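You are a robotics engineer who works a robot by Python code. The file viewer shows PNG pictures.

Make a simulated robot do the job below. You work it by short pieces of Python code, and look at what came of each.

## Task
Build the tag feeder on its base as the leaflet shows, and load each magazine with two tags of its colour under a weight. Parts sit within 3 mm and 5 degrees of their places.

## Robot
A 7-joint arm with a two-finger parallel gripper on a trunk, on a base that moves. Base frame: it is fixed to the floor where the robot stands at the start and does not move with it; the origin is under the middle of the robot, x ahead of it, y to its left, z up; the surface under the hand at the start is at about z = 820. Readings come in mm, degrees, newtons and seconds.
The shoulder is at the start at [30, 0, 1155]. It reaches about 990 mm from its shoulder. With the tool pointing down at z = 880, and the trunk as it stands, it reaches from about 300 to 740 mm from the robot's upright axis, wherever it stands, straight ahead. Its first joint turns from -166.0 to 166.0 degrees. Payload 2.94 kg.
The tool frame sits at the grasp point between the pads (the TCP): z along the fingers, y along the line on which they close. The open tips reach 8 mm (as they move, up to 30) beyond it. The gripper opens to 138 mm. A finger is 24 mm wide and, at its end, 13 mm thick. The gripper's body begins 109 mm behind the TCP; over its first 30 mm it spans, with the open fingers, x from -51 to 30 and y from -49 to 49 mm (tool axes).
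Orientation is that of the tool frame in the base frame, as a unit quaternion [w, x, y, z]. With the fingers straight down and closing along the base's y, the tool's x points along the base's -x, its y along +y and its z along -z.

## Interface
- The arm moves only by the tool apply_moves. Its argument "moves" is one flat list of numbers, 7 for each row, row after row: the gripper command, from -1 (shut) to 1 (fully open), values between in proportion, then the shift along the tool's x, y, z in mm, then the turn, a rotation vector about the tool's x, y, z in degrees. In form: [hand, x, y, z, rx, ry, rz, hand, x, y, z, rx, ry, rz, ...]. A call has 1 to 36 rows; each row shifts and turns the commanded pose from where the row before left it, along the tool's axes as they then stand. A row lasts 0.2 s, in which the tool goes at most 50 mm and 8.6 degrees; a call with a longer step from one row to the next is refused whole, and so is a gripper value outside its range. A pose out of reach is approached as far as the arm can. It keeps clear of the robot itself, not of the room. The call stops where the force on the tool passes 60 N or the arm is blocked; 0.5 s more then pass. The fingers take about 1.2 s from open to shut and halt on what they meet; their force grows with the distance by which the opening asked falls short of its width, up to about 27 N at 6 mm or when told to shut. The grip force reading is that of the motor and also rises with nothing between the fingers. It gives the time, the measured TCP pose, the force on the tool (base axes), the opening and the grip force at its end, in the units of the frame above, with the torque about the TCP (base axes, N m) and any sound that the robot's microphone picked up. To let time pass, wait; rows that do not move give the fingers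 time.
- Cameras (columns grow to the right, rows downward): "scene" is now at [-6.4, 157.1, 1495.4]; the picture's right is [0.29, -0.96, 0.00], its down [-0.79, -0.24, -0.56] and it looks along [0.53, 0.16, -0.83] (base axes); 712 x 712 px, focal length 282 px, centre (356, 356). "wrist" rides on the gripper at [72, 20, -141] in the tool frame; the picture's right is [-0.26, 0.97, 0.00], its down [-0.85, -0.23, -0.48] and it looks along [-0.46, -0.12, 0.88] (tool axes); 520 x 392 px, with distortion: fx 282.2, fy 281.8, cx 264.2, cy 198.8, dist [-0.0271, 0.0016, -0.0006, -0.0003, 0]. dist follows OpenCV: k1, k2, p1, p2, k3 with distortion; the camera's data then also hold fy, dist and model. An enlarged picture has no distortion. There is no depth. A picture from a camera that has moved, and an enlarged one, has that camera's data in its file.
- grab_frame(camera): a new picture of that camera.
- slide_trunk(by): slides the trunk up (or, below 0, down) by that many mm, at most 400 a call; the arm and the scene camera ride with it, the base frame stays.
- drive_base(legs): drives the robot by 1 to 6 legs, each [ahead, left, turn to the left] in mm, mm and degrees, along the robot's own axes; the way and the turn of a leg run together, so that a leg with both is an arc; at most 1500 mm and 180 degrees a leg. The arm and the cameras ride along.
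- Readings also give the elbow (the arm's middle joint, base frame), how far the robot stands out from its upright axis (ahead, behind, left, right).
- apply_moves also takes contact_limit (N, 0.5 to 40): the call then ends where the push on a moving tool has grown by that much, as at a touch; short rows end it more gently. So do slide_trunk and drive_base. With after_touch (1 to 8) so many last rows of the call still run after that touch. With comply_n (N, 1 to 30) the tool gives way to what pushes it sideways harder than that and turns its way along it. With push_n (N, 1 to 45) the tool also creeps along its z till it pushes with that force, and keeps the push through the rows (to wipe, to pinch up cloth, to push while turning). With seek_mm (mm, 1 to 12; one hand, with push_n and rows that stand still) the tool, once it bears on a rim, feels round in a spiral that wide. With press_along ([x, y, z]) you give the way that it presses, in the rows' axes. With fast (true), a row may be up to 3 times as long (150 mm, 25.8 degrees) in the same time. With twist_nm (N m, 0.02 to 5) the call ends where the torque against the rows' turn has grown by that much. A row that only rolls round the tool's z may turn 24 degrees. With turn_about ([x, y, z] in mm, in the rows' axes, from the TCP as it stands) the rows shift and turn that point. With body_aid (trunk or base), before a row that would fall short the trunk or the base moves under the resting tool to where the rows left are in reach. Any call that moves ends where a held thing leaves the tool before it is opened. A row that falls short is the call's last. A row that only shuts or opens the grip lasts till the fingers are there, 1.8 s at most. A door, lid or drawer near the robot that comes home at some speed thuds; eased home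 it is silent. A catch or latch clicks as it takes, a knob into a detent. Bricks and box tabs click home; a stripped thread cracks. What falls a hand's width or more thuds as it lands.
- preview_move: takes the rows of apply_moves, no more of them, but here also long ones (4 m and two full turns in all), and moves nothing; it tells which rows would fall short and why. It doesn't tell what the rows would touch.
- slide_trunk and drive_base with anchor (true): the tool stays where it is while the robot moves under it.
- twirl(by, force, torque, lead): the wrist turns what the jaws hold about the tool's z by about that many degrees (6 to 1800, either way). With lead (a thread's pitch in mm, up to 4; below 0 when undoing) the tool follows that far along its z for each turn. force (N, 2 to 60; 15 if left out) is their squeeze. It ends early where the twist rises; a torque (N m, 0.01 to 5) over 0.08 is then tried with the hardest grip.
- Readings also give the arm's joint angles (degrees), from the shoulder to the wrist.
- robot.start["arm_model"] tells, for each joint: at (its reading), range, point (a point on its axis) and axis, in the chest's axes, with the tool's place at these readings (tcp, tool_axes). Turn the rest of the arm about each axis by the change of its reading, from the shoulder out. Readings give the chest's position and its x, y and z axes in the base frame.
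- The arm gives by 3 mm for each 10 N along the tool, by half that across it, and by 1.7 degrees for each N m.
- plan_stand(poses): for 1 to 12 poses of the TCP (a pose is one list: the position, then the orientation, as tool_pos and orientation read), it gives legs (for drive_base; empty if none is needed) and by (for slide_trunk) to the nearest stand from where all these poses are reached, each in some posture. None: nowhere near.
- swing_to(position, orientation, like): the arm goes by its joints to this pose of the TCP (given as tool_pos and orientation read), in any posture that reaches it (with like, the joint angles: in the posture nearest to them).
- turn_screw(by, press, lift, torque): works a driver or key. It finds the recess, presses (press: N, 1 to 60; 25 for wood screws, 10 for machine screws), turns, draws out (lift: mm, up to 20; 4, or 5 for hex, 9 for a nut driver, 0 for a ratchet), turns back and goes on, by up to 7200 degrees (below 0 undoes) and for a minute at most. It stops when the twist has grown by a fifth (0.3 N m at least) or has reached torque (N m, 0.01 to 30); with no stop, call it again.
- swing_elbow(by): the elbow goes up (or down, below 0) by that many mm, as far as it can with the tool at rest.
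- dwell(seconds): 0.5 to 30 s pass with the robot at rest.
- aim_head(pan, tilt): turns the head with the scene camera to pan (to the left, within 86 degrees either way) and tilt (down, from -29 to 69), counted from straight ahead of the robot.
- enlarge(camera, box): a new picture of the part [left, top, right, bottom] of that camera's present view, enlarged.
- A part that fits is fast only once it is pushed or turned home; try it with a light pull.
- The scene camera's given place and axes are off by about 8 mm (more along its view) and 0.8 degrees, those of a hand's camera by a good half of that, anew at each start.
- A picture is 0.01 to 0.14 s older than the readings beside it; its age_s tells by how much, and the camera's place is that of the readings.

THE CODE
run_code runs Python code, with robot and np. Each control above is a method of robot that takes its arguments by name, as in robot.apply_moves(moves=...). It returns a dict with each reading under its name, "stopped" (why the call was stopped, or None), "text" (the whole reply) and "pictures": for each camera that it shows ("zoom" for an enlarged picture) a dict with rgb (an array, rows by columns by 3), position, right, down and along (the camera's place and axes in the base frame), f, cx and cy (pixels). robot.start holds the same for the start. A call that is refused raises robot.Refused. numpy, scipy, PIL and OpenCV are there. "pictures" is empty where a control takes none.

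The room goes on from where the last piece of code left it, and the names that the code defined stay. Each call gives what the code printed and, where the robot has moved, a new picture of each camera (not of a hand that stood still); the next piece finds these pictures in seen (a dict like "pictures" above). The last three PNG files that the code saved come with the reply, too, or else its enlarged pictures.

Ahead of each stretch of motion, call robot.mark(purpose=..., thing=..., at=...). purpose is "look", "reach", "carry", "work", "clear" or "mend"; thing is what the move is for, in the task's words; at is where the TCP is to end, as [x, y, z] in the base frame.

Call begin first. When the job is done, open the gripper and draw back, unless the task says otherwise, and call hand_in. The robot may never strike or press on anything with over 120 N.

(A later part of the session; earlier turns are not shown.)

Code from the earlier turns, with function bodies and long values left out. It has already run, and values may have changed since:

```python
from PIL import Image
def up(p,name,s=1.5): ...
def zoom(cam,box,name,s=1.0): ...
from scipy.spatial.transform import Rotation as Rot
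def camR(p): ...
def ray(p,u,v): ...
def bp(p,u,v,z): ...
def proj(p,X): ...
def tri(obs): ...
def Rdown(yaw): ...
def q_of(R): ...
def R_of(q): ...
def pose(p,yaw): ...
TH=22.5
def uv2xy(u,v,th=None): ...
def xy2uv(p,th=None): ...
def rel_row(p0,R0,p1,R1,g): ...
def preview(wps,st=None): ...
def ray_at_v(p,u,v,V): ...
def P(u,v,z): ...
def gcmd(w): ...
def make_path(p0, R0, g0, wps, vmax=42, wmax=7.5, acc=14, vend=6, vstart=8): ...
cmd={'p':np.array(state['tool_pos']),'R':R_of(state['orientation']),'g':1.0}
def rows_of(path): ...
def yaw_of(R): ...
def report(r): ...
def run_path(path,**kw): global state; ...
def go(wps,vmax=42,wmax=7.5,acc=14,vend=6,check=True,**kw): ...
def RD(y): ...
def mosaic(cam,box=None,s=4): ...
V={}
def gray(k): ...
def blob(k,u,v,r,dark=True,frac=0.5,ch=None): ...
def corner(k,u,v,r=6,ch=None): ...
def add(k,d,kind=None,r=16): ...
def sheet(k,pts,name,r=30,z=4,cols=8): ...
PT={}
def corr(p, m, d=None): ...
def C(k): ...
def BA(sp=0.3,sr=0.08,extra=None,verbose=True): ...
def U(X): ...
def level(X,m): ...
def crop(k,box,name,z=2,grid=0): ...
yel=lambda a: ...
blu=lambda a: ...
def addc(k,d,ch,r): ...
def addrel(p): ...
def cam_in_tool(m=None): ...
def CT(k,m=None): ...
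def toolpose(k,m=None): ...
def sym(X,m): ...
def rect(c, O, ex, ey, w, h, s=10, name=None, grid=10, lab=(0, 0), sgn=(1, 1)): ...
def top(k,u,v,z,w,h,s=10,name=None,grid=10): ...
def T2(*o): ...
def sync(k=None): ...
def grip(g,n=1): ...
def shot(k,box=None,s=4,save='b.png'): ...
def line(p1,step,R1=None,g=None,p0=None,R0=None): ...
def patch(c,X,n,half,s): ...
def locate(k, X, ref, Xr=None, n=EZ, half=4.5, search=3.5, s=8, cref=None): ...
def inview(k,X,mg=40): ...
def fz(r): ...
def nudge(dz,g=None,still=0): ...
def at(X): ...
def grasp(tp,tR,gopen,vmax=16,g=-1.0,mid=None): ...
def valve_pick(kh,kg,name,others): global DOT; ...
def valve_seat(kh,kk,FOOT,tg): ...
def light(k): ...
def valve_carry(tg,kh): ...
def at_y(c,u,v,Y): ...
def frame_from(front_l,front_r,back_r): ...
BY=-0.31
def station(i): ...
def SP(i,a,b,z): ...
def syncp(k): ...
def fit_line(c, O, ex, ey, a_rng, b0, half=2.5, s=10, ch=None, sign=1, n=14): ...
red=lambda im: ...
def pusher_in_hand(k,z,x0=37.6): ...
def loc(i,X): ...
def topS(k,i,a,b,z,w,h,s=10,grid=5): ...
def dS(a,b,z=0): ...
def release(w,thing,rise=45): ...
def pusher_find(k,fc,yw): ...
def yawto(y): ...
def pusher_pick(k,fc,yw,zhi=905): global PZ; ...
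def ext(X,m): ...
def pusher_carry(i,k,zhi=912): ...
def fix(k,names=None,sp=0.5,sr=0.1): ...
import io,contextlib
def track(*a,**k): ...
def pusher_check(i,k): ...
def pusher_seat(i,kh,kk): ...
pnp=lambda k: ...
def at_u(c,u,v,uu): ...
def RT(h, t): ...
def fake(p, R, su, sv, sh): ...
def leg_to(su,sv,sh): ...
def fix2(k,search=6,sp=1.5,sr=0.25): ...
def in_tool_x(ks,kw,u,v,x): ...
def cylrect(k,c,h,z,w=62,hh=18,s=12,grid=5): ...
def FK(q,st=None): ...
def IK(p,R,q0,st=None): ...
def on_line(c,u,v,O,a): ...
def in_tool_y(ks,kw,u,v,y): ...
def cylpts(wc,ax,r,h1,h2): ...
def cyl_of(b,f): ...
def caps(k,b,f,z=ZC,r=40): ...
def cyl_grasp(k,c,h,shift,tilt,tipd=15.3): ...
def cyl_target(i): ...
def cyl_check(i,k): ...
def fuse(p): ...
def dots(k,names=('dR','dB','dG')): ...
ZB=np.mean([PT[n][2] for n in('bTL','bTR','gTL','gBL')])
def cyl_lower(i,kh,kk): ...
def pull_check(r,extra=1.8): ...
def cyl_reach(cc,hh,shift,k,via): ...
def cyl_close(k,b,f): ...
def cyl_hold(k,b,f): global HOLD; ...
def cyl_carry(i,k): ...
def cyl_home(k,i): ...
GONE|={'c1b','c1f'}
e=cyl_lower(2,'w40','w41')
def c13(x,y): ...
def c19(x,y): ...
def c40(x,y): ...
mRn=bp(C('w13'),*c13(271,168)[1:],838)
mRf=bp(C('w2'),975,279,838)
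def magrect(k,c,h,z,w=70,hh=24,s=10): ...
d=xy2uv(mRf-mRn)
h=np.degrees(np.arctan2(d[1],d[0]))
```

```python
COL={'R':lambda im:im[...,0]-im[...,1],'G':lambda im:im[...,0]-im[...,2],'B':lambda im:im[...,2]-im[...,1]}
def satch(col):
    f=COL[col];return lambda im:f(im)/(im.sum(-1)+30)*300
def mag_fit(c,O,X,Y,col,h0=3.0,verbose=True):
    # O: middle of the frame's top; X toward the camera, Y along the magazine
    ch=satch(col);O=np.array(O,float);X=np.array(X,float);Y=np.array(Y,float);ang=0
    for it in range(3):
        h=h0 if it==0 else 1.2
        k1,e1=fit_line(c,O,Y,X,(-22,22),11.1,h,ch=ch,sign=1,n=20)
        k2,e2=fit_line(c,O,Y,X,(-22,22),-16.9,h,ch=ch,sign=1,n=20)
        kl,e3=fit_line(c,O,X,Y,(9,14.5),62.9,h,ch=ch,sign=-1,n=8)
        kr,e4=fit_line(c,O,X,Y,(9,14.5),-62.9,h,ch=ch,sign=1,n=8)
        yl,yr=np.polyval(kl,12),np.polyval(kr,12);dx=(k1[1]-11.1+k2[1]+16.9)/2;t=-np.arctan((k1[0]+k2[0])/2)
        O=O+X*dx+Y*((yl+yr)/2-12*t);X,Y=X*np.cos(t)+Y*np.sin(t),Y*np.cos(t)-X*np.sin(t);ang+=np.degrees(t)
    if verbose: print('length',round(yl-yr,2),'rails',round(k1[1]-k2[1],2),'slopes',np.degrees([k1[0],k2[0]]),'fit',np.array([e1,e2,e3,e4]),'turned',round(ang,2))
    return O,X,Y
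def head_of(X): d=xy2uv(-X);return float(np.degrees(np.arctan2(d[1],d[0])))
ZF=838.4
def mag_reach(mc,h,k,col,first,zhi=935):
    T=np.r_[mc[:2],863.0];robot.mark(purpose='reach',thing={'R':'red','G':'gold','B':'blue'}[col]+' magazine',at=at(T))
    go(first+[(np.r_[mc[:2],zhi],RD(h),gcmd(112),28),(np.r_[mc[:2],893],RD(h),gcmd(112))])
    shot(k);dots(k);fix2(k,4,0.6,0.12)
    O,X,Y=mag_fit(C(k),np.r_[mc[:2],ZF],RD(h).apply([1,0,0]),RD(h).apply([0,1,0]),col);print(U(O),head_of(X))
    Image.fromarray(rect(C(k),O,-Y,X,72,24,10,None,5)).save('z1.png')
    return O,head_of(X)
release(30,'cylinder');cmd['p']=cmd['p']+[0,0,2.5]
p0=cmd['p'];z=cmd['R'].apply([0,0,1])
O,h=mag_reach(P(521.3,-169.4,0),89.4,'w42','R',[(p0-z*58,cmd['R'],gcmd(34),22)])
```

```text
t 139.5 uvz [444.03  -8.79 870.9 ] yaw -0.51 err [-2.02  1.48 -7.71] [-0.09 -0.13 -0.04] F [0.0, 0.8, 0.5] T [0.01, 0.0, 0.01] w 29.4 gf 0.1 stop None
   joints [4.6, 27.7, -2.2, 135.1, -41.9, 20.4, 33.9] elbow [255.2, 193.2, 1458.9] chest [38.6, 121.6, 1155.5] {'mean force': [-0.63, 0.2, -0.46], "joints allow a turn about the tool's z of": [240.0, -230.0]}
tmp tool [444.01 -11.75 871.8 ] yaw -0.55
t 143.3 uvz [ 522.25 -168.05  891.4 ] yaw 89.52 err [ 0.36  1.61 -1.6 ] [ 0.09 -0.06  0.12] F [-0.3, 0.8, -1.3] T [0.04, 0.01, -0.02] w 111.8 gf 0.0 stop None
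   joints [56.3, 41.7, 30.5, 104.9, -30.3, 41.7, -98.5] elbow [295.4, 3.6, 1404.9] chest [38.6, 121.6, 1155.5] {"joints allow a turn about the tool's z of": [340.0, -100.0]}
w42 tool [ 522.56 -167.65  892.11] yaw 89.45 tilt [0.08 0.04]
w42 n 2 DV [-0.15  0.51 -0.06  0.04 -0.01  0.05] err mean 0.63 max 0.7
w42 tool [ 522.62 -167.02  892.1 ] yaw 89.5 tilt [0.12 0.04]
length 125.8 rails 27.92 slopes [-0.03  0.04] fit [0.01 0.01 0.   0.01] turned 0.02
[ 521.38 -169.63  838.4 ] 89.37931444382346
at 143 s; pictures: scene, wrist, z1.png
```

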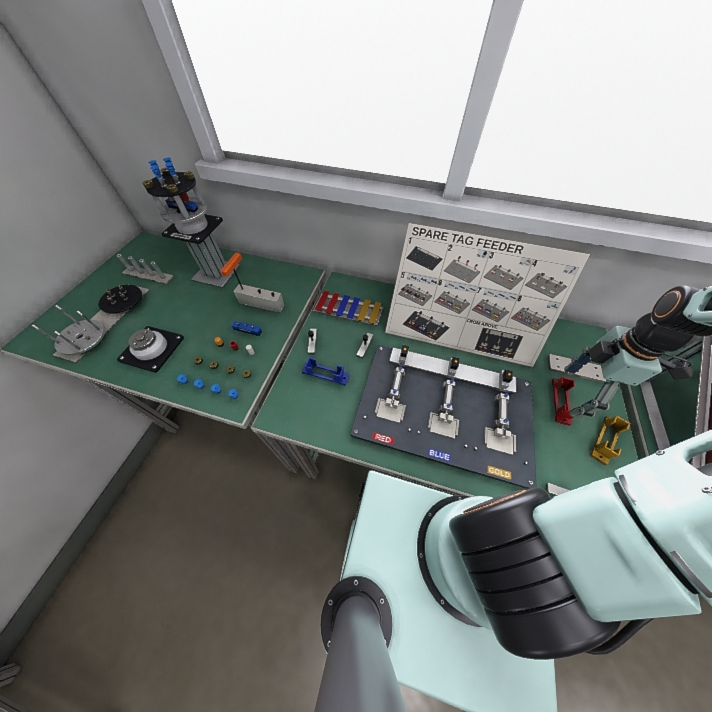

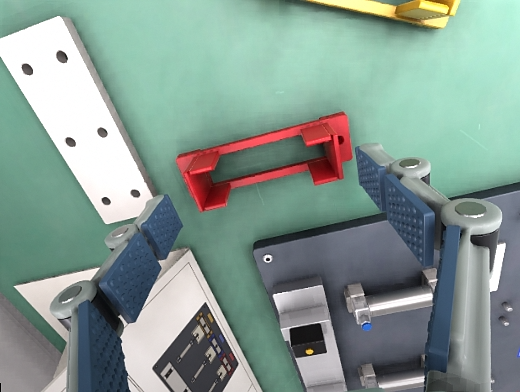

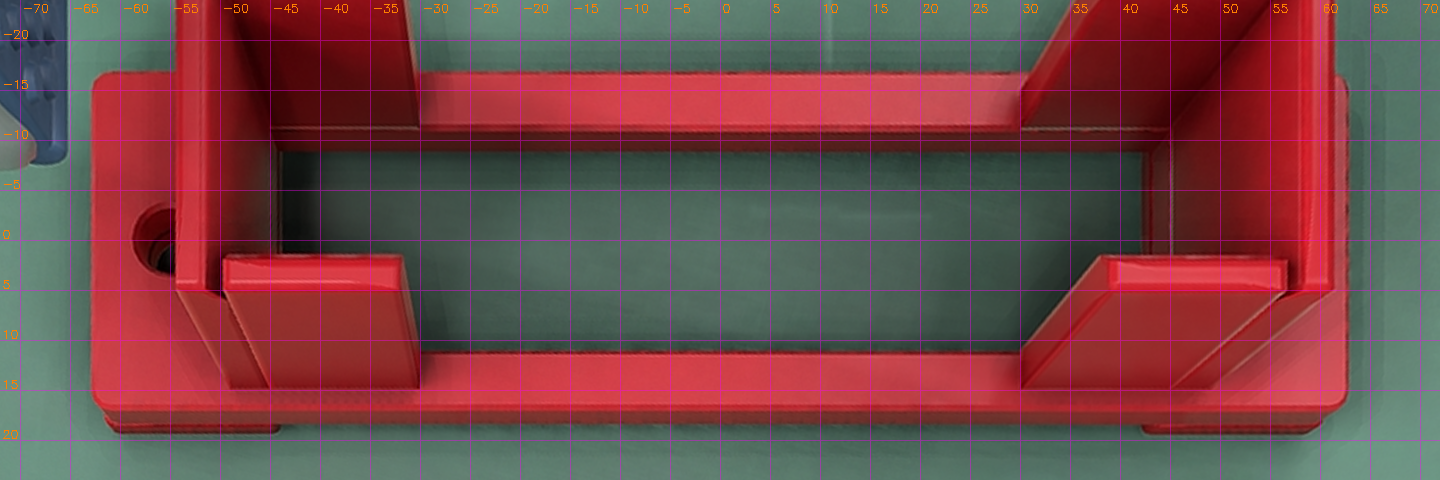

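```python
def mag_grasp(k,O,h,col,kg):
    global MZ
    syncp(k);T=np.r_[O[:2],863.0]
    r=grasp(T,yawto(h) if abs(yaw_of(cmd['R'])-TH-h)>0.3 else cmd['R'],gcmd(109),vmax=18);assert 94<r['width']<100
    shot(kg,[60,90,460,260],save=None);p,R=toolpose(kg);MZ=p[2]-ZF
    o,X,Y=mag_fit(CT(kg),[0,0,MZ],[1,0,0],[0,1,0],col);print('in hand',o,np.degrees(np.arctan2(X[1],X[0])));syncp(kg)
mag_grasp('w42',O,h,'R','w43')
T=SP(0,0,0,ZB+10+MZ);robot.mark(purpose='carry',thing='red magazine',at=at(T))
c=U(cmd['p']);go([(P(c[0],c[1],925),cmd['R'],-1,20),(P(c[0]-25,c[1]+10,948),yawto(70),-1)],vend=12)
lg=leg_to(6,250,22.4);print(lg)
r=robot.drive_base(legs=[lg]);state=r;print(r['text']);print(xy2uv(r['robot x, y, heading'][:2]))
light('tmp');p,R=toolpose('tmp');syncp('tmp')
Image.new('RGB',(8,8)).save('x.png')
```

```text
t 145.2 uvz [ 520.94 -168.59  862.1 ] yaw 89.52 err [-0.81  0.79 -0.9 ] [ 0.19 -0.13  0.02] F [-0.5, 0.4, -0.2] T [0.0, -0.01, -0.02] w 98.0 gf 27.4 stop None
   joints [55.9, 45.1, 29.5, 104.7, -33.5, 39.1, -96.4] elbow [308.8, -2.8, 1387.5] chest [38.6, 121.6, 1155.2] {"joints allow a turn about the tool's z of": [340.0, -100.0]}
w43 tool [ 521.32 -167.99  862.99] yaw 89.46 tilt [0.09 0.11]
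length 125.5 rails 27.86 slopes [-0.02  0.03] fit [0.01 0.02 0.01 0.  ] turned 0.15
in hand [ 0.67  0.09 24.59] 0.15441580035320018
t 147.0 uvz [ 496.07 -158.07  948.2 ] yaw 70.25 err [-0.2  -0.17  0.2 ] [ 0.   -0.16  0.25] F [0.6, 0.0, -0.7] T [0.01, 0.03, 0.0] w 98.0 gf 26.7 stop None
   joints [58.7, 31.8, 31.1, 109.5, -22.7, 44.8, -85.4] elbow [248.0, 22.8, 1444.8] chest [38.4, 121.9, 1155.3] {"joints allow a turn about the tool's z of": [330.0, -120.0]}
[-78.98471180988021, 150.66052960932453, -0.20000000000000284]
time_s: 149.0
tool_pos: [389.2, 150.6, 947.5]
orientation: [-0.001, 0.724, -0.69, -0.001]
ft_force: [0.6, -0.1, -0.5]
torque: [0.0, 0.01, -0.02]
width: 98.0
grip_force: 26.8
joint angles: [58.7, 31.9, 31.1, 109.4, -22.7, 44.9, -85.5]
elbow: [120.3, 129.9, 1445.3]
trunk travel left (down, up): [-375.0, 79.0]
robot x, y, heading: [-90.3, 233.7, 22.3]
stands out: [483.0, 283.0, 283.0, 343.0]
chest position: [-90.8, 230.6, 1154.0]
chest axes: [[0.925, 0.3799, -0.0002], [-0.3799, 0.925, 0.0003], [0.0003, -0.0002, 1.0]]
head pan, tilt: [16.7, 56.1]
[  6.01 250.47]
tmp tool [417.19  -9.44 947.06] yaw 70.2
at 149 s; pictures: scene, wrist, x.png
```

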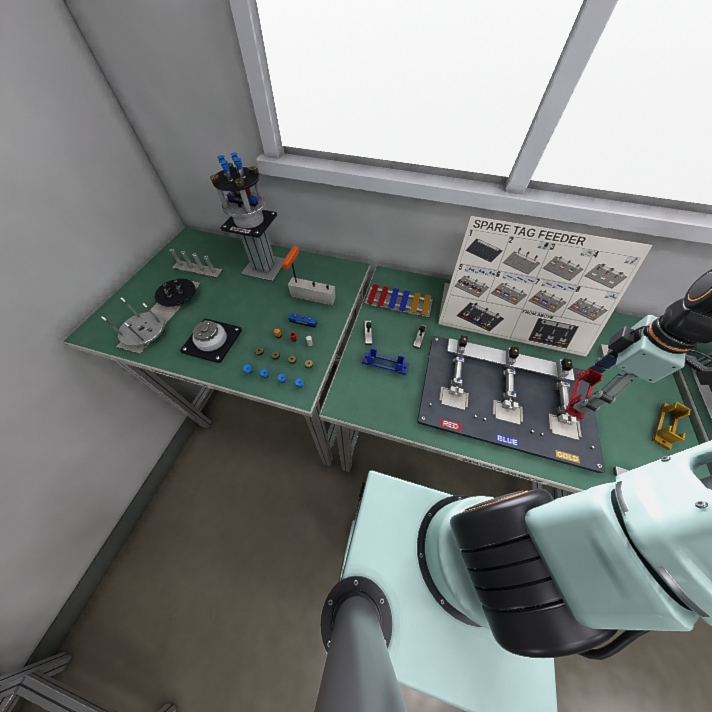

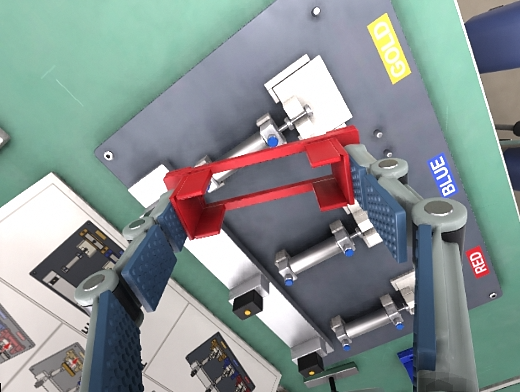

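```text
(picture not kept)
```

```python
def mag_in_hand(k,col,verbose=True):
    global MZ
    for it in range(2):
        buf=io.StringIO()
        with contextlib.redirect_stdout(buf): o,X,Y=mag_fit(CT(k),[0,0,MZ],[1,0,0],[0,1,0],col)
        L=float(buf.getvalue().split()[1])
        if it==0 and abs(L-125.8)<1.2: MZ=(MZ+140.94)*125.8/L-140.94
    ang=np.degrees(np.arctan2(X[1],X[0]))
    if verbose: print(buf.getvalue().strip(),'in hand',o,round(ang,2))
    return o+[0,0,10],ang
def mag_check(i,k,col):
    o,ang=mag_in_hand(k,col);p,R=toolpose(k);e=loc(i,p+R.apply(o))-[0,0,ZB];dy=yaw_of(R)-TH-ang-BY;print('magazine foot',e,'yaw',round(dy,2));return e,dy
def mag_carry(i,k,col,first,zhi=930):
    T=SP(i,0.3,0,ZB+10+MZ);robot.mark(purpose='carry',thing={'R':'red','G':'gold','B':'blue'}[col]+' magazine',at=at(T))
    go(first+[(np.r_[T[:2],zhi],RD(BY),-1,28),(T+[0,0,15],RD(BY),-1)],vend=5)
    shot(k);dots(k);fix2(k,4,0.7,0.12);return mag_check(i,k,col)
e,dy=mag_carry(0,'w44','R',[])
```

```text
t 152.1 uvz [331.86 249.82 890.1 ] yaw -0.35 err [0.36 0.18 0.24] [ 0.07  0.25 -0.04] F [0.3, 0.4, -0.5] T [-0.01, 0.0, 0.0] w 98.0 gf 27.3 stop None
   joints [14.5, 20.4, 15.8, 141.7, -16.1, 19.5, 15.8] elbow [92.3, 276.5, 1483.3] chest [-91.3, 231.0, 1154.0] {"joints allow a turn about the tool's z of": [240.0, -240.0]}
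w44 tool [331.44 250.34 890.21] yaw -0.44 tilt [-0.25  0.1 ]
w44 n 15 DV [ 0.41 -0.88 -0.16 -0.06 -0.01  0.15] err mean 0.79 max 3.0
w44 tool [331.5  249.41 890.05] yaw -0.29 tilt [-0.21  0.13]
length 125.82 rails 27.81 slopes [ 0.05 -0.05] fit [0.01 0.01 0.   0.03] turned 0.15 in hand [ 0.55  0.01 24.9 ] 0.15
magazine foot [-0.34 -0.29 14.88] yaw -0.13
at 152 s; pictures: scene, wrist
```

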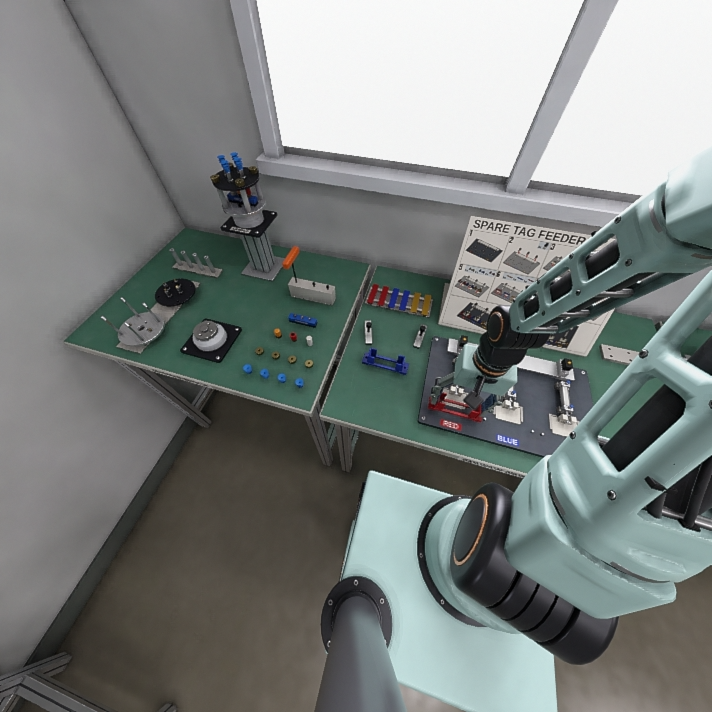

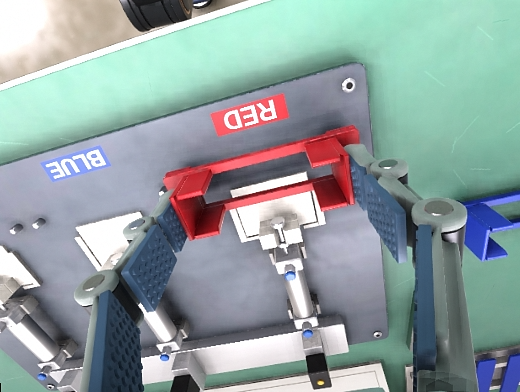

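View /workdir/runs/start0/b.png

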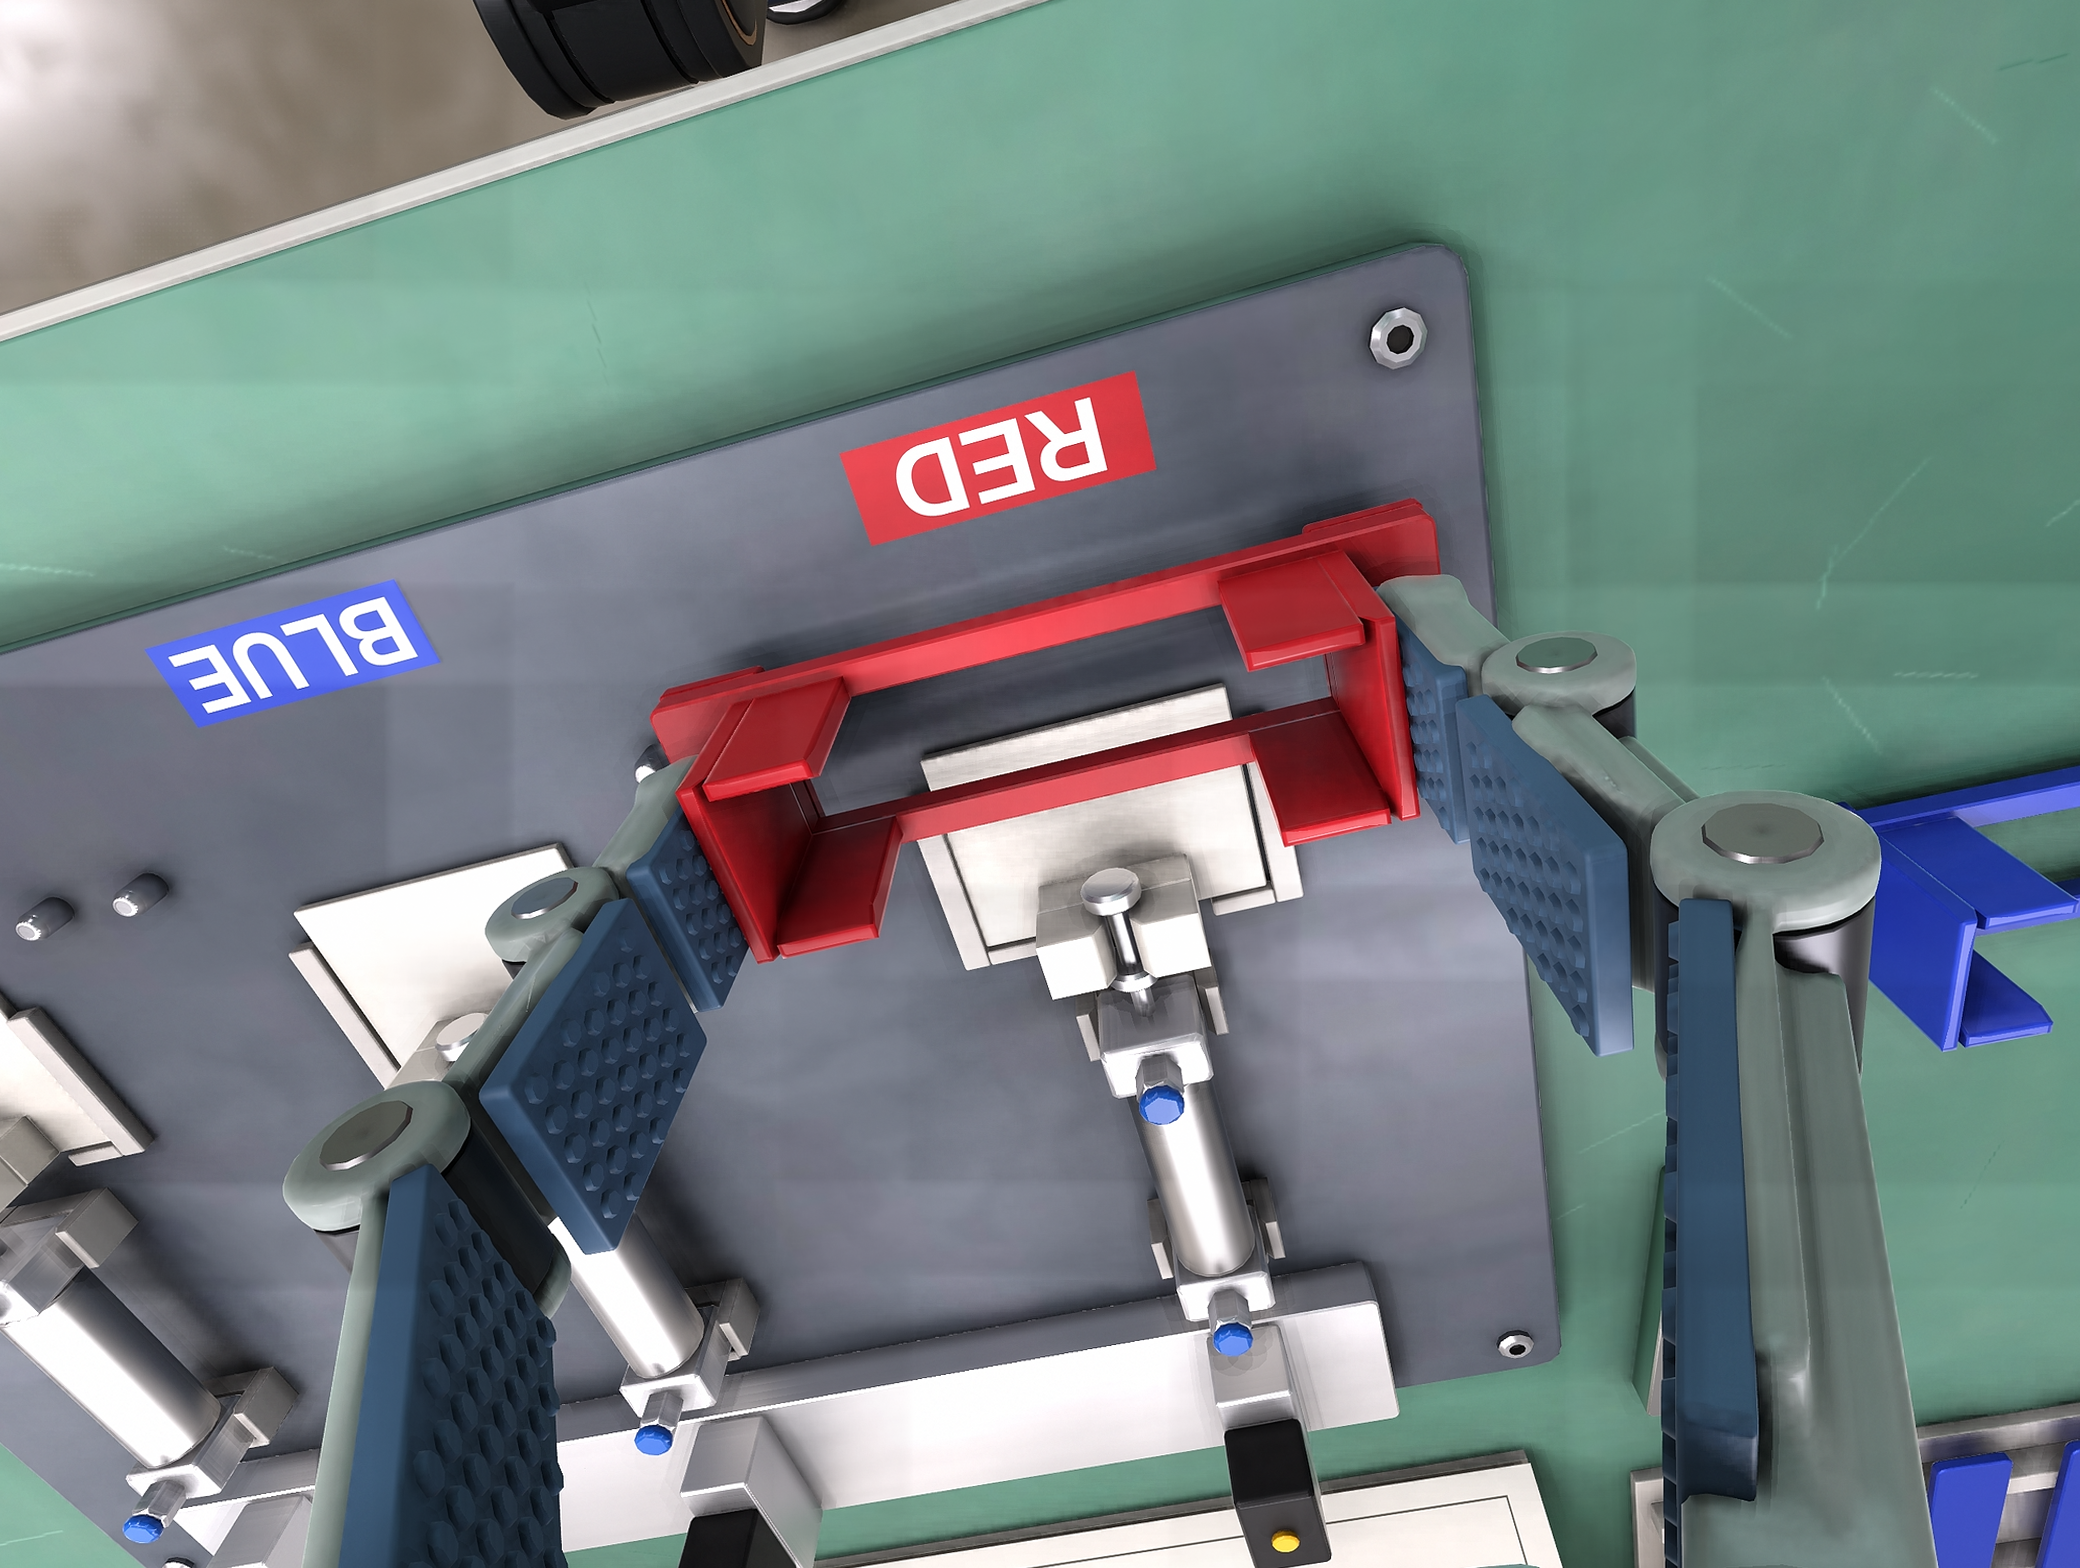

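```python
print([loc(i,PT[n]) for i,n in((0,'p1'),(0,'p2'),(1,'p3'),(1,'p4'),(2,'p5'),(2,'p6'))])
def mag_lower(i,kh,kk,col,e,dy,stop=True):
    syncp(kh);Rn=Rot.from_euler('z',-dy,degrees=True)*cmd['R'] if abs(dy)>0.25 else cmd['R']
    a=cmd['p']+dS(-e[0],-e[1],11-e[2])
    if stop:
        run_path(line(a,2.5,R1=Rn)+line(a-[0,0,1.5],2.5,p0=a,R0=Rn))
        shot(kk,[0,0,520,290],save=None);fix(kk,None,0.7,0.12);e,dy=mag_check(i,kk,col)
        if np.hypot(*e[:2])>1.6: return None
        syncp(kk);a=cmd['p']+dS(-e[0],-e[1],-0.5);pa=[(a,cmd['R'],-1)];Rn=cmd['R'];d=e[2]+3
    else: pa=line(a,2.5,R1=Rn);d=14.5
    r=run_path(pa+line(a-[0,0,d],2.2,p0=a,R0=Rn),contact_limit=5)
    shot(kk+'s',[0,0,520,290],save='b.png');fix(kk+'s',None,0.7,0.12);return mag_check(i,kk+'s',col)
res=mag_lower(0,'w44','w45','R',e,dy,stop=False)
```

```text
[array([  0.14,  55.07, 847.47]), array([  0.01, -54.87, 847.54]), array([  0.01,  55.06, 847.51]), array([ -0.01, -55.06, 847.51]), array([  0.01,  54.88, 847.51]), array([ -0.01, -55.1 , 847.51])]
t 154.4 uvz [331.72 249.99 875.  ] yaw -0.13 err [-0.22  0.22  3.33] [-0.02  0.11  0.17] F [0.0, -0.6, -0.2] T [0.0, -0.02, 0.01] w 98.0 gf 27.1 stop stopped in row 9: the force on the tool changed by as much as was asked; the commanded pose now lies on the row's line, as far along as the tool got
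   joints [12.0, 23.1, 13.3, 141.7, -18.2, 16.7, 17.7] elbow [105.4, 281.8, 1472.4] chest [-90.4, 231.5, 1155.3] {"joints allow a turn about the tool's z of": [240.0, -240.0], 'stopped in row 9': "the force on the tool changed by as much as was asked; the commanded pose now lies on the row's line, as far along as the tool got"}
w45s tool [331.35 249.79 874.56] yaw -0.2 tilt [-0.14 -0.01]
w45s n 15 DV [ 0.2   0.44  0.32 -0.02 -0.04 -0.02] err mean 0.89 max 3.1
w45s tool [331.76 250.   874.93] yaw -0.22 tilt [-0.1   0.01]
length 125.8 rails 27.82 slopes [-0.02  0.01] fit [0.01 0.01 0.01 0.01] turned 0.22 in hand [ 0.56  0.02 24.9 ] 0.22
magazine foot [-0.04  0.23 -0.24] yaw -0.12
at 154 s; pictures: scene, wrist
```

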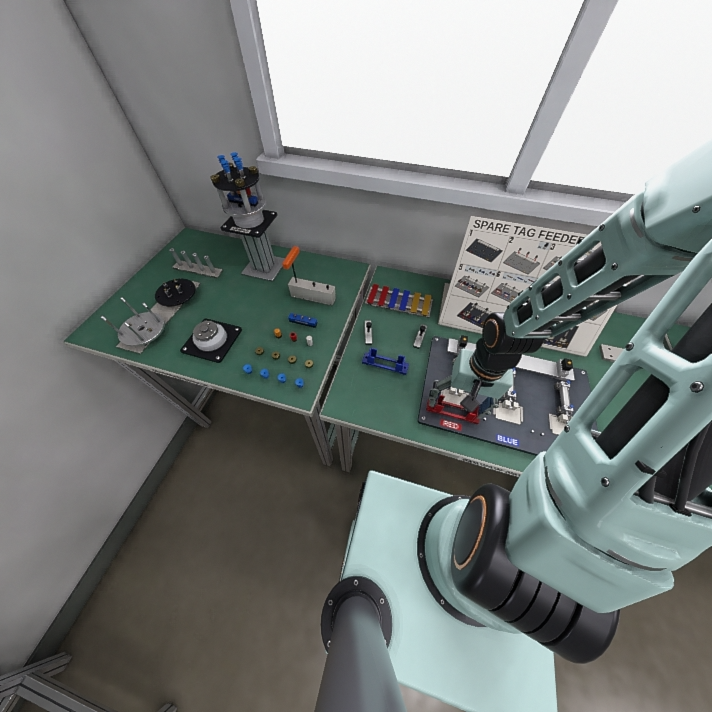

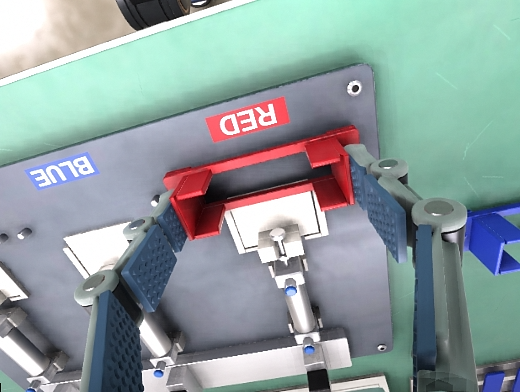

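```python
syncp('w45s');robot.mark(purpose='work',thing='red magazine',at=at(cmd['p']))
r=run_path([(cmd['p'].copy(),cmd['R'],-1)]*5,push_n=20)
shot('w46',[0,0,520,290],save=None);fix('w46',None,0.7,0.12);mag_check(0,'w46','R')
Image.new('RGB',(8,8)).save('x.png')
```

```text
t 155.6 uvz [331.62 250.03 874.7 ] yaw -0.13 err [-0.13 -0.03 -0.23] [ 0.02 -0.11  0.09] F [-2.3, -0.8, 19.2] T [0.37, 0.17, 0.09] w 98.0 gf 26.6 stop None
   joints [11.6, 23.2, 13.0, 141.7, -18.3, 16.5, 18.0] elbow [105.8, 285.5, 1473.3] chest [-93.2, 231.4, 1155.2] {'mean force': [-1.38, -0.77, 16.86], "joints allow a turn about the tool's z of": [240.0, -240.0]}
w46 tool [332.26 250.13 874.82] yaw -0.2 tilt [-0.    0.03]
w46 n 15 DV [-0.42 -0.   -0.09 -0.08 -0.01 -0.05] err mean 0.9 max 3.0
w46 tool [331.79 250.02 874.72] yaw -0.25 tilt [-0.02 -0.05]
length 125.8 rails 27.82 slopes [-0.02  0.  ] fit [0.01 0.01 0.01 0.01] turned 0.21 in hand [ 0.57  0.01 24.85] 0.21
magazine foot [ 0.04  0.2  -0.4 ] yaw -0.15
at 156 s; pictures: scene, wrist, x.png
```

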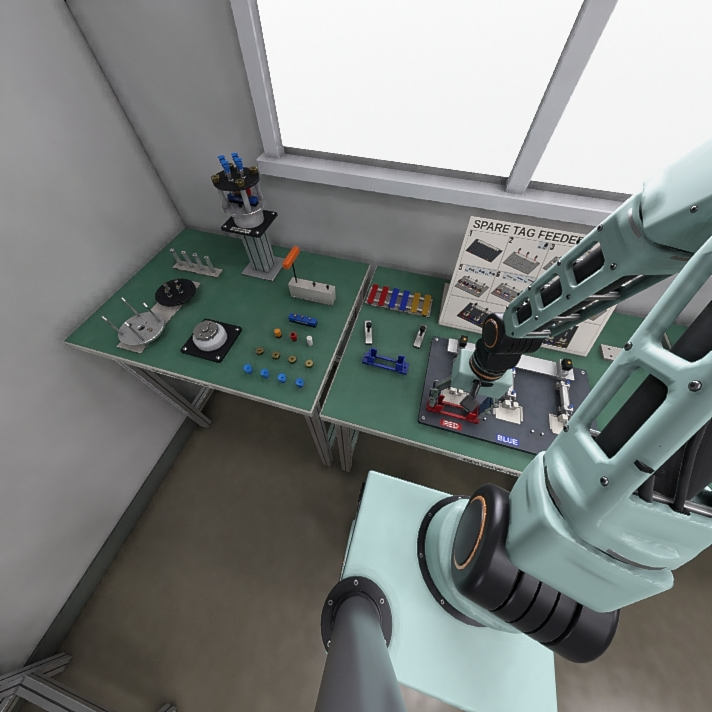

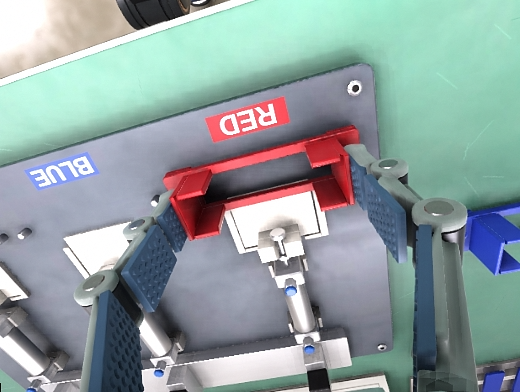

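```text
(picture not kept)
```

```python
r=nudge(6.0)
if r['ft_force'][2]>4: r=nudge(min(2.0,(r['ft_force'][2]-1.5)/2.6))
release(111,'red magazine',50)
GONE|={'p1','p2','gR1','gR2','gR3','gR4'}
hb=U(bp(C('s0'),472,826,838.4));print(hb)
O,X,Y=mag_fit(C('s0'),P(425,441.3,ZF),RD(0).apply([1,0,0]),RD(0).apply([0,1,0]),'B',h0=5);print(U(O),head_of(X))
Image.fromarray(rect(C('s0'),O,-Y,X,72,30,8,None,5)).save('z1.png')
```

```text
t 156.2 uvz [331.72 249.99 874.8 ] yaw -0.13 err [-0.03 -0.03 -6.13] [ 0.   -0.    0.09] F [-1.1, 0.5, 1.7] T [-0.09, -0.03, 0.01] w 98.0 gf 26.7 stop None
   joints [11.8, 23.1, 13.1, 141.7, -18.2, 16.6, 17.8] elbow [103.3, 283.0, 1472.9] chest [-90.4, 232.6, 1154.0] {"joints allow a turn about the tool's z of": [240.0, -240.0]}
t 157.0 uvz [331.6  251.01 874.1 ] yaw -0.13 err [-0.53  0.87 -6.83] [ 0.   -0.    0.09] F [-0.1, -0.2, -0.2] T [0.01, 0.0, 0.0] w 110.4 gf 0.0 stop None
   joints [11.6, 23.3, 12.9, 141.7, -18.3, 16.4, 18.0] elbow [103.2, 284.3, 1467.9] chest [-90.3, 232.6, 1154.2] {'mean force': [0.0, 0.09, 1.04], "joints allow a turn about the tool's z of": [240.0, -240.0]}
tmp tool [331.92 250.06 873.95] yaw -0.17
[424.9  386.47 838.4 ]
length 127.03 rails 27.95 slopes [-0.13  0.02] fit [0.07 0.06 0.01 0.24] turned 1.42
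[426.26 440.44 838.4 ] -1.4235895598871002
at 157 s; pictures: scene, wrist, z1.png
```

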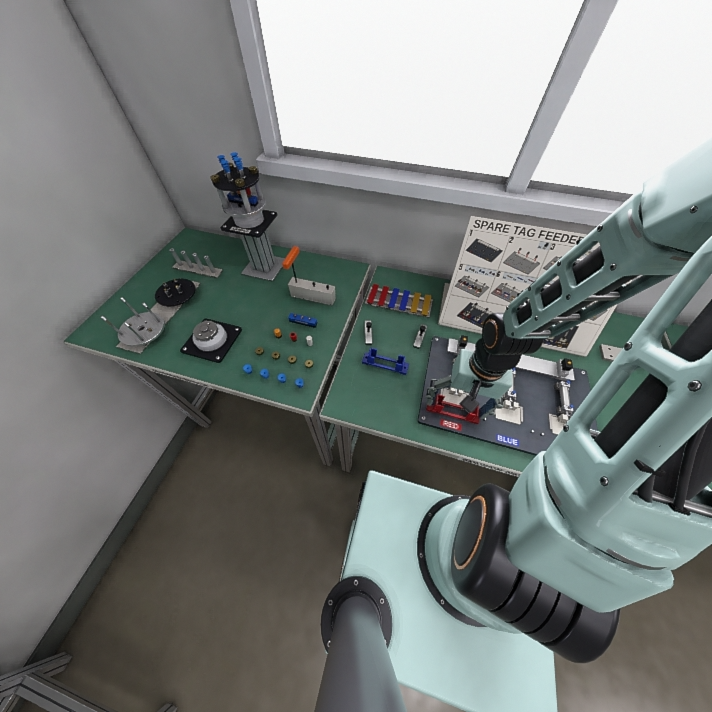

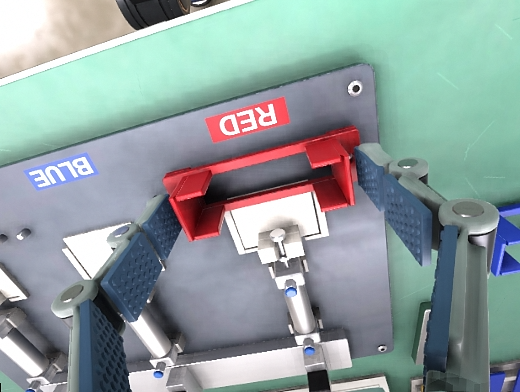

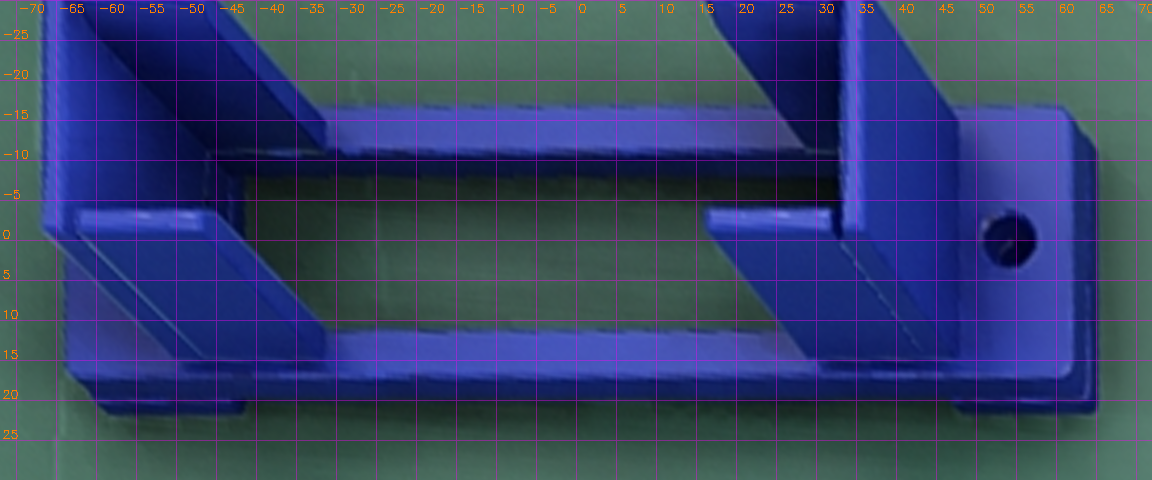

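```python
import inspect
print(U(cmd['p']), cmd['g'])
```

```text
[331.92 250.06 873.95] 0.6086956521739131
at 157 s; pictures: none, as the robot has not moved
```

```python
c=U(cmd['p'])
O,h=mag_reach(P(426.3,441.5,0),-1.4,'w47','B',[(P(c[0],c[1],930),cmd['R'],gcmd(112),22)])
Image.fromarray(V['w47']['rgb']).resize((1040,784)).save('z2.png')
```

```text
t 159.4 uvz [426.63 443.06 893.6 ] yaw -1.41 err [-0.3   1.57  0.6 ] [-0.04  0.23 -0.01] F [-0.1, -0.3, -0.2] T [0.01, 0.0, 0.0] w 110.4 gf 0.2 stop None
   joints [-11.9, 33.4, 17.4, 115.2, -17.0, 33.9, 41.9] elbow [117.1, 377.9, 1439.0] chest [-90.3, 232.7, 1154.3] {"joints allow a turn about the tool's z of": [200.0, -250.0]}
w47 tool [426.68 442.52 893.72] yaw -1.43 tilt [-0.19 -0.01]
w47 n 3 DV [ 0.02  0.04 -0.06 -0.04 -0.03  0.08] err mean 0.44 max 0.6
w47 tool [426.77 442.54 893.69] yaw -1.35 tilt [-0.17  0.02]
length 125.92 rails 27.99 slopes [-0.03  0.03] fit [0.02 0.02 0.01 0.  ] turned -0.07
[425.97 442.19 838.4 ] -1.3281960300886446
at 159 s; pictures: scene, wrist, z1.png, z2.png
```

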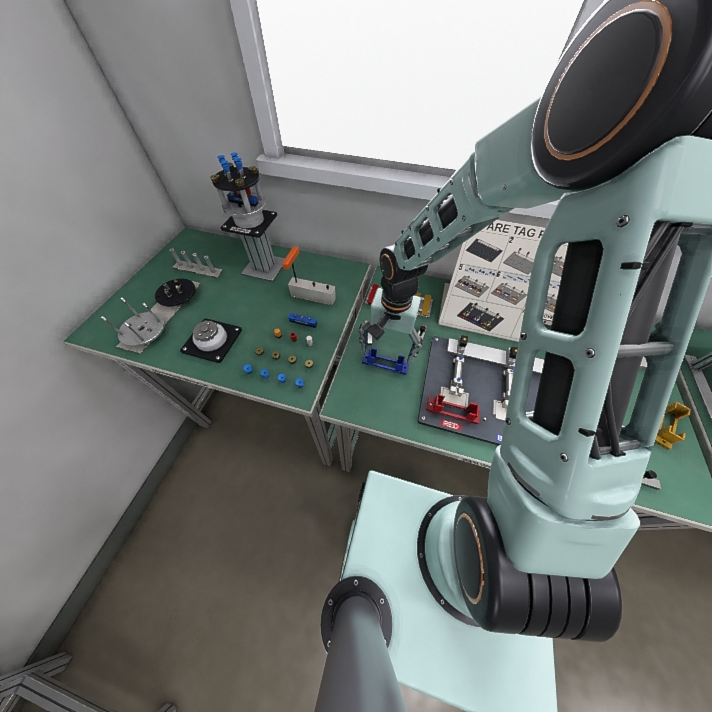

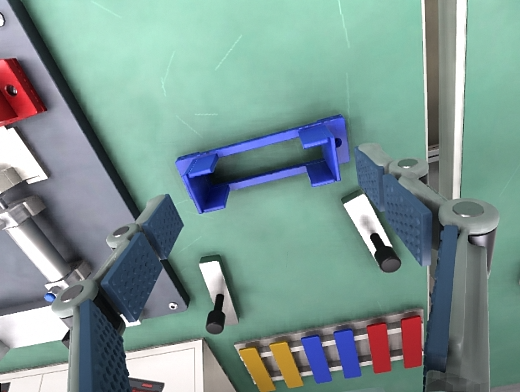

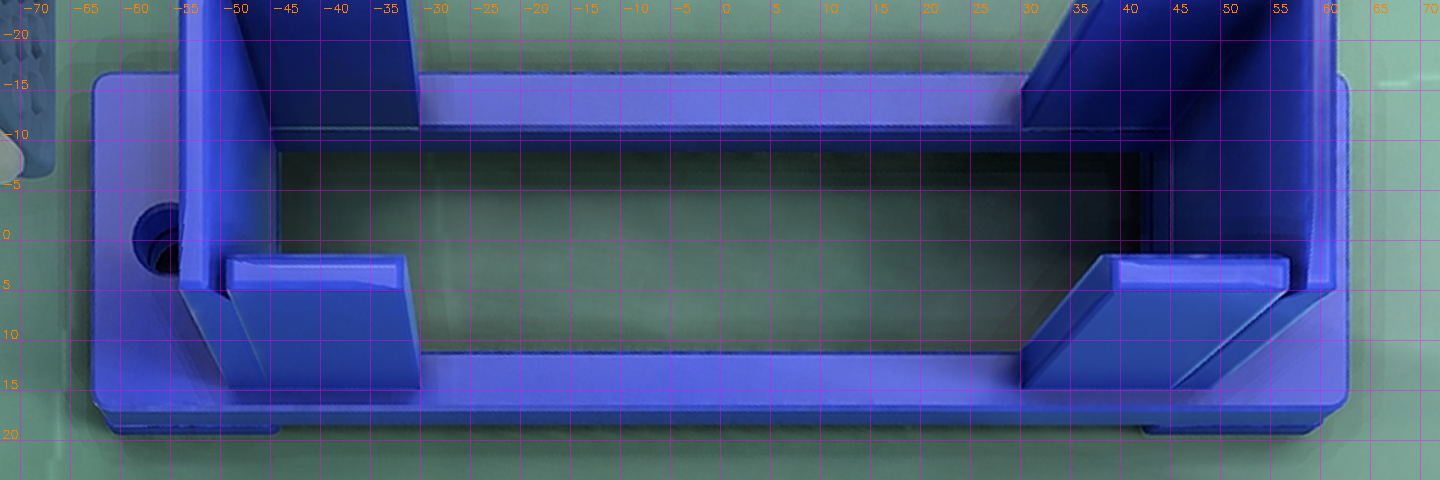

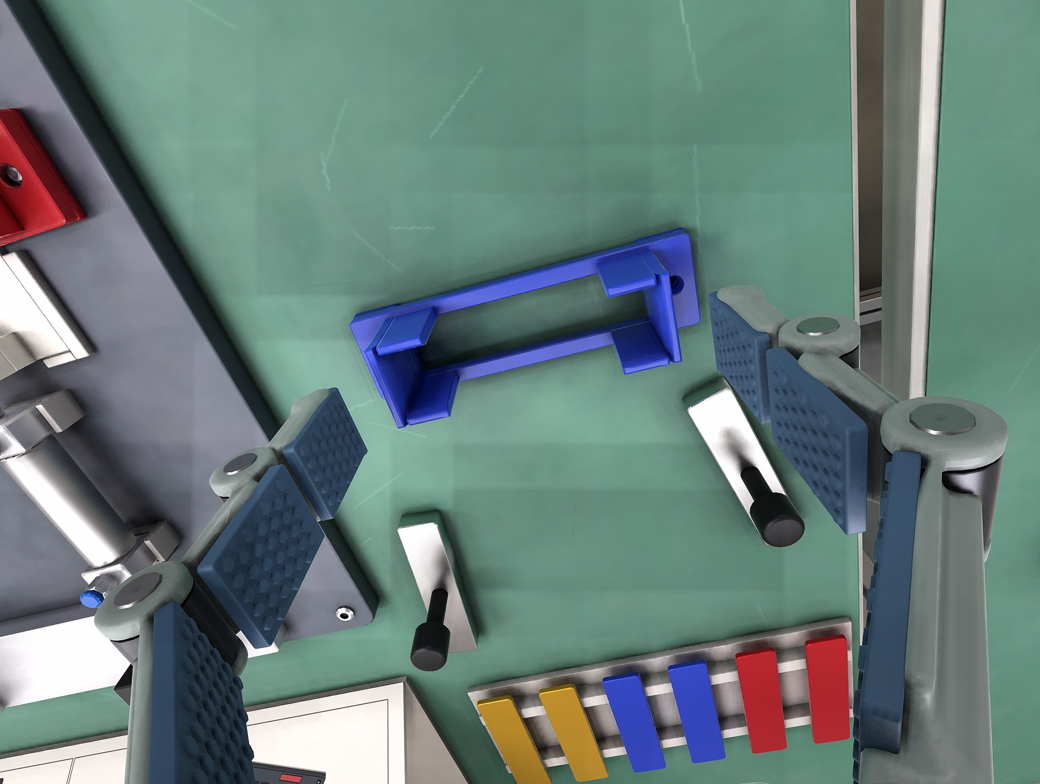

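```python
mag_grasp('w47',O,h,'B','w48')
Image.fromarray(np.zeros((4,4,3),np.uint8)).save('x.png')
```

```text
t 161.3 uvz [426.11 441.55 861.7 ] yaw -1.52 err [ 0.37 -0.55 -1.3 ] [ 0.    0.   -0.18] F [0.4, -0.3, -0.3] T [-0.02, 0.01, 0.02] w 97.8 gf 26.0 stop None
   joints [-13.7, 37.1, 15.1, 115.6, -18.6, 29.5, 43.6] elbow [129.1, 391.5, 1423.3] chest [-90.3, 232.6, 1154.2] {"joints allow a turn about the tool's z of": [200.0, -250.0]}
w48 tool [425.99 441.62 861.88] yaw -1.62 tilt [0.   0.06]
length 125.17 rails 27.81 slopes [-0.02  0.02] fit [0.01 0.01 0.01 0.01] turned -0.18
in hand [ 0.48  0.11 23.48] -0.17822561231445197
at 161 s; pictures: scene, wrist
```

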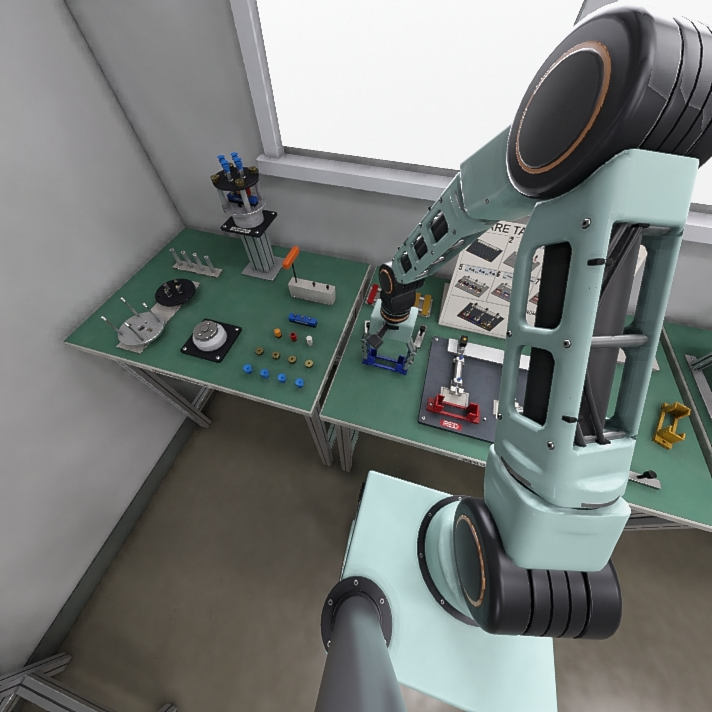

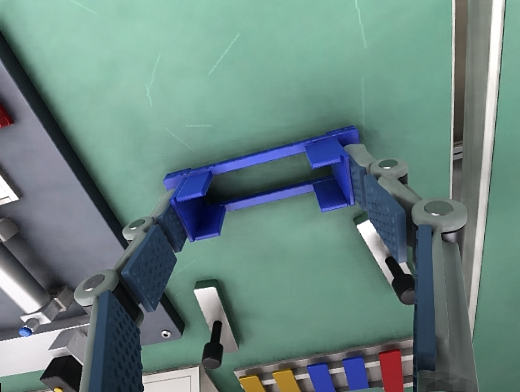

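```python
c=U(cmd['p'])
e,dy=mag_carry(1,'w49','B',[(P(c[0],c[1],935),cmd['R'],-1,24)],zhi=935)
Image.fromarray(V['w49']['rgb']).resize((1040,784)).save('z2.png')
```

```text
t 164.6 uvz [331.28 116.71 888.5 ] yaw -0.35 err [ 0.9  -0.8  -0.25] [ 0.25 -0.07 -0.04] F [0.3, 0.5, -0.8] T [0.01, -0.03, -0.01] w 97.8 gf 26.9 stop None
   joints [34.4, 22.6, 11.5, 136.9, -11.8, 21.3, -12.6] elbow [102.6, 213.8, 1476.2] chest [-90.5, 232.6, 1154.3] {"joints allow a turn about the tool's z of": [260.0, -210.0]}
w49 tool [331.39 117.43 889.59] yaw -0.37 tilt [0.07 0.22]
w49 n 23 DV [ 0.41 -0.24 -0.17 -0.07  0.05 -0.03] err mean 0.47 max 2.1
w49 tool [331.47 116.89 889.33] yaw -0.41 tilt [0.07 0.13]
length 125.8 rails 27.75 slopes [ 0.05 -0.04] fit [0.01 0.02 0.01 0.02] turned -0.22 in hand [ 0.28  0.06 23.99] -0.22
magazine foot [ 0.79 -0.77 15.07] yaw 0.12
at 165 s; pictures: scene, wrist, z2.png
```

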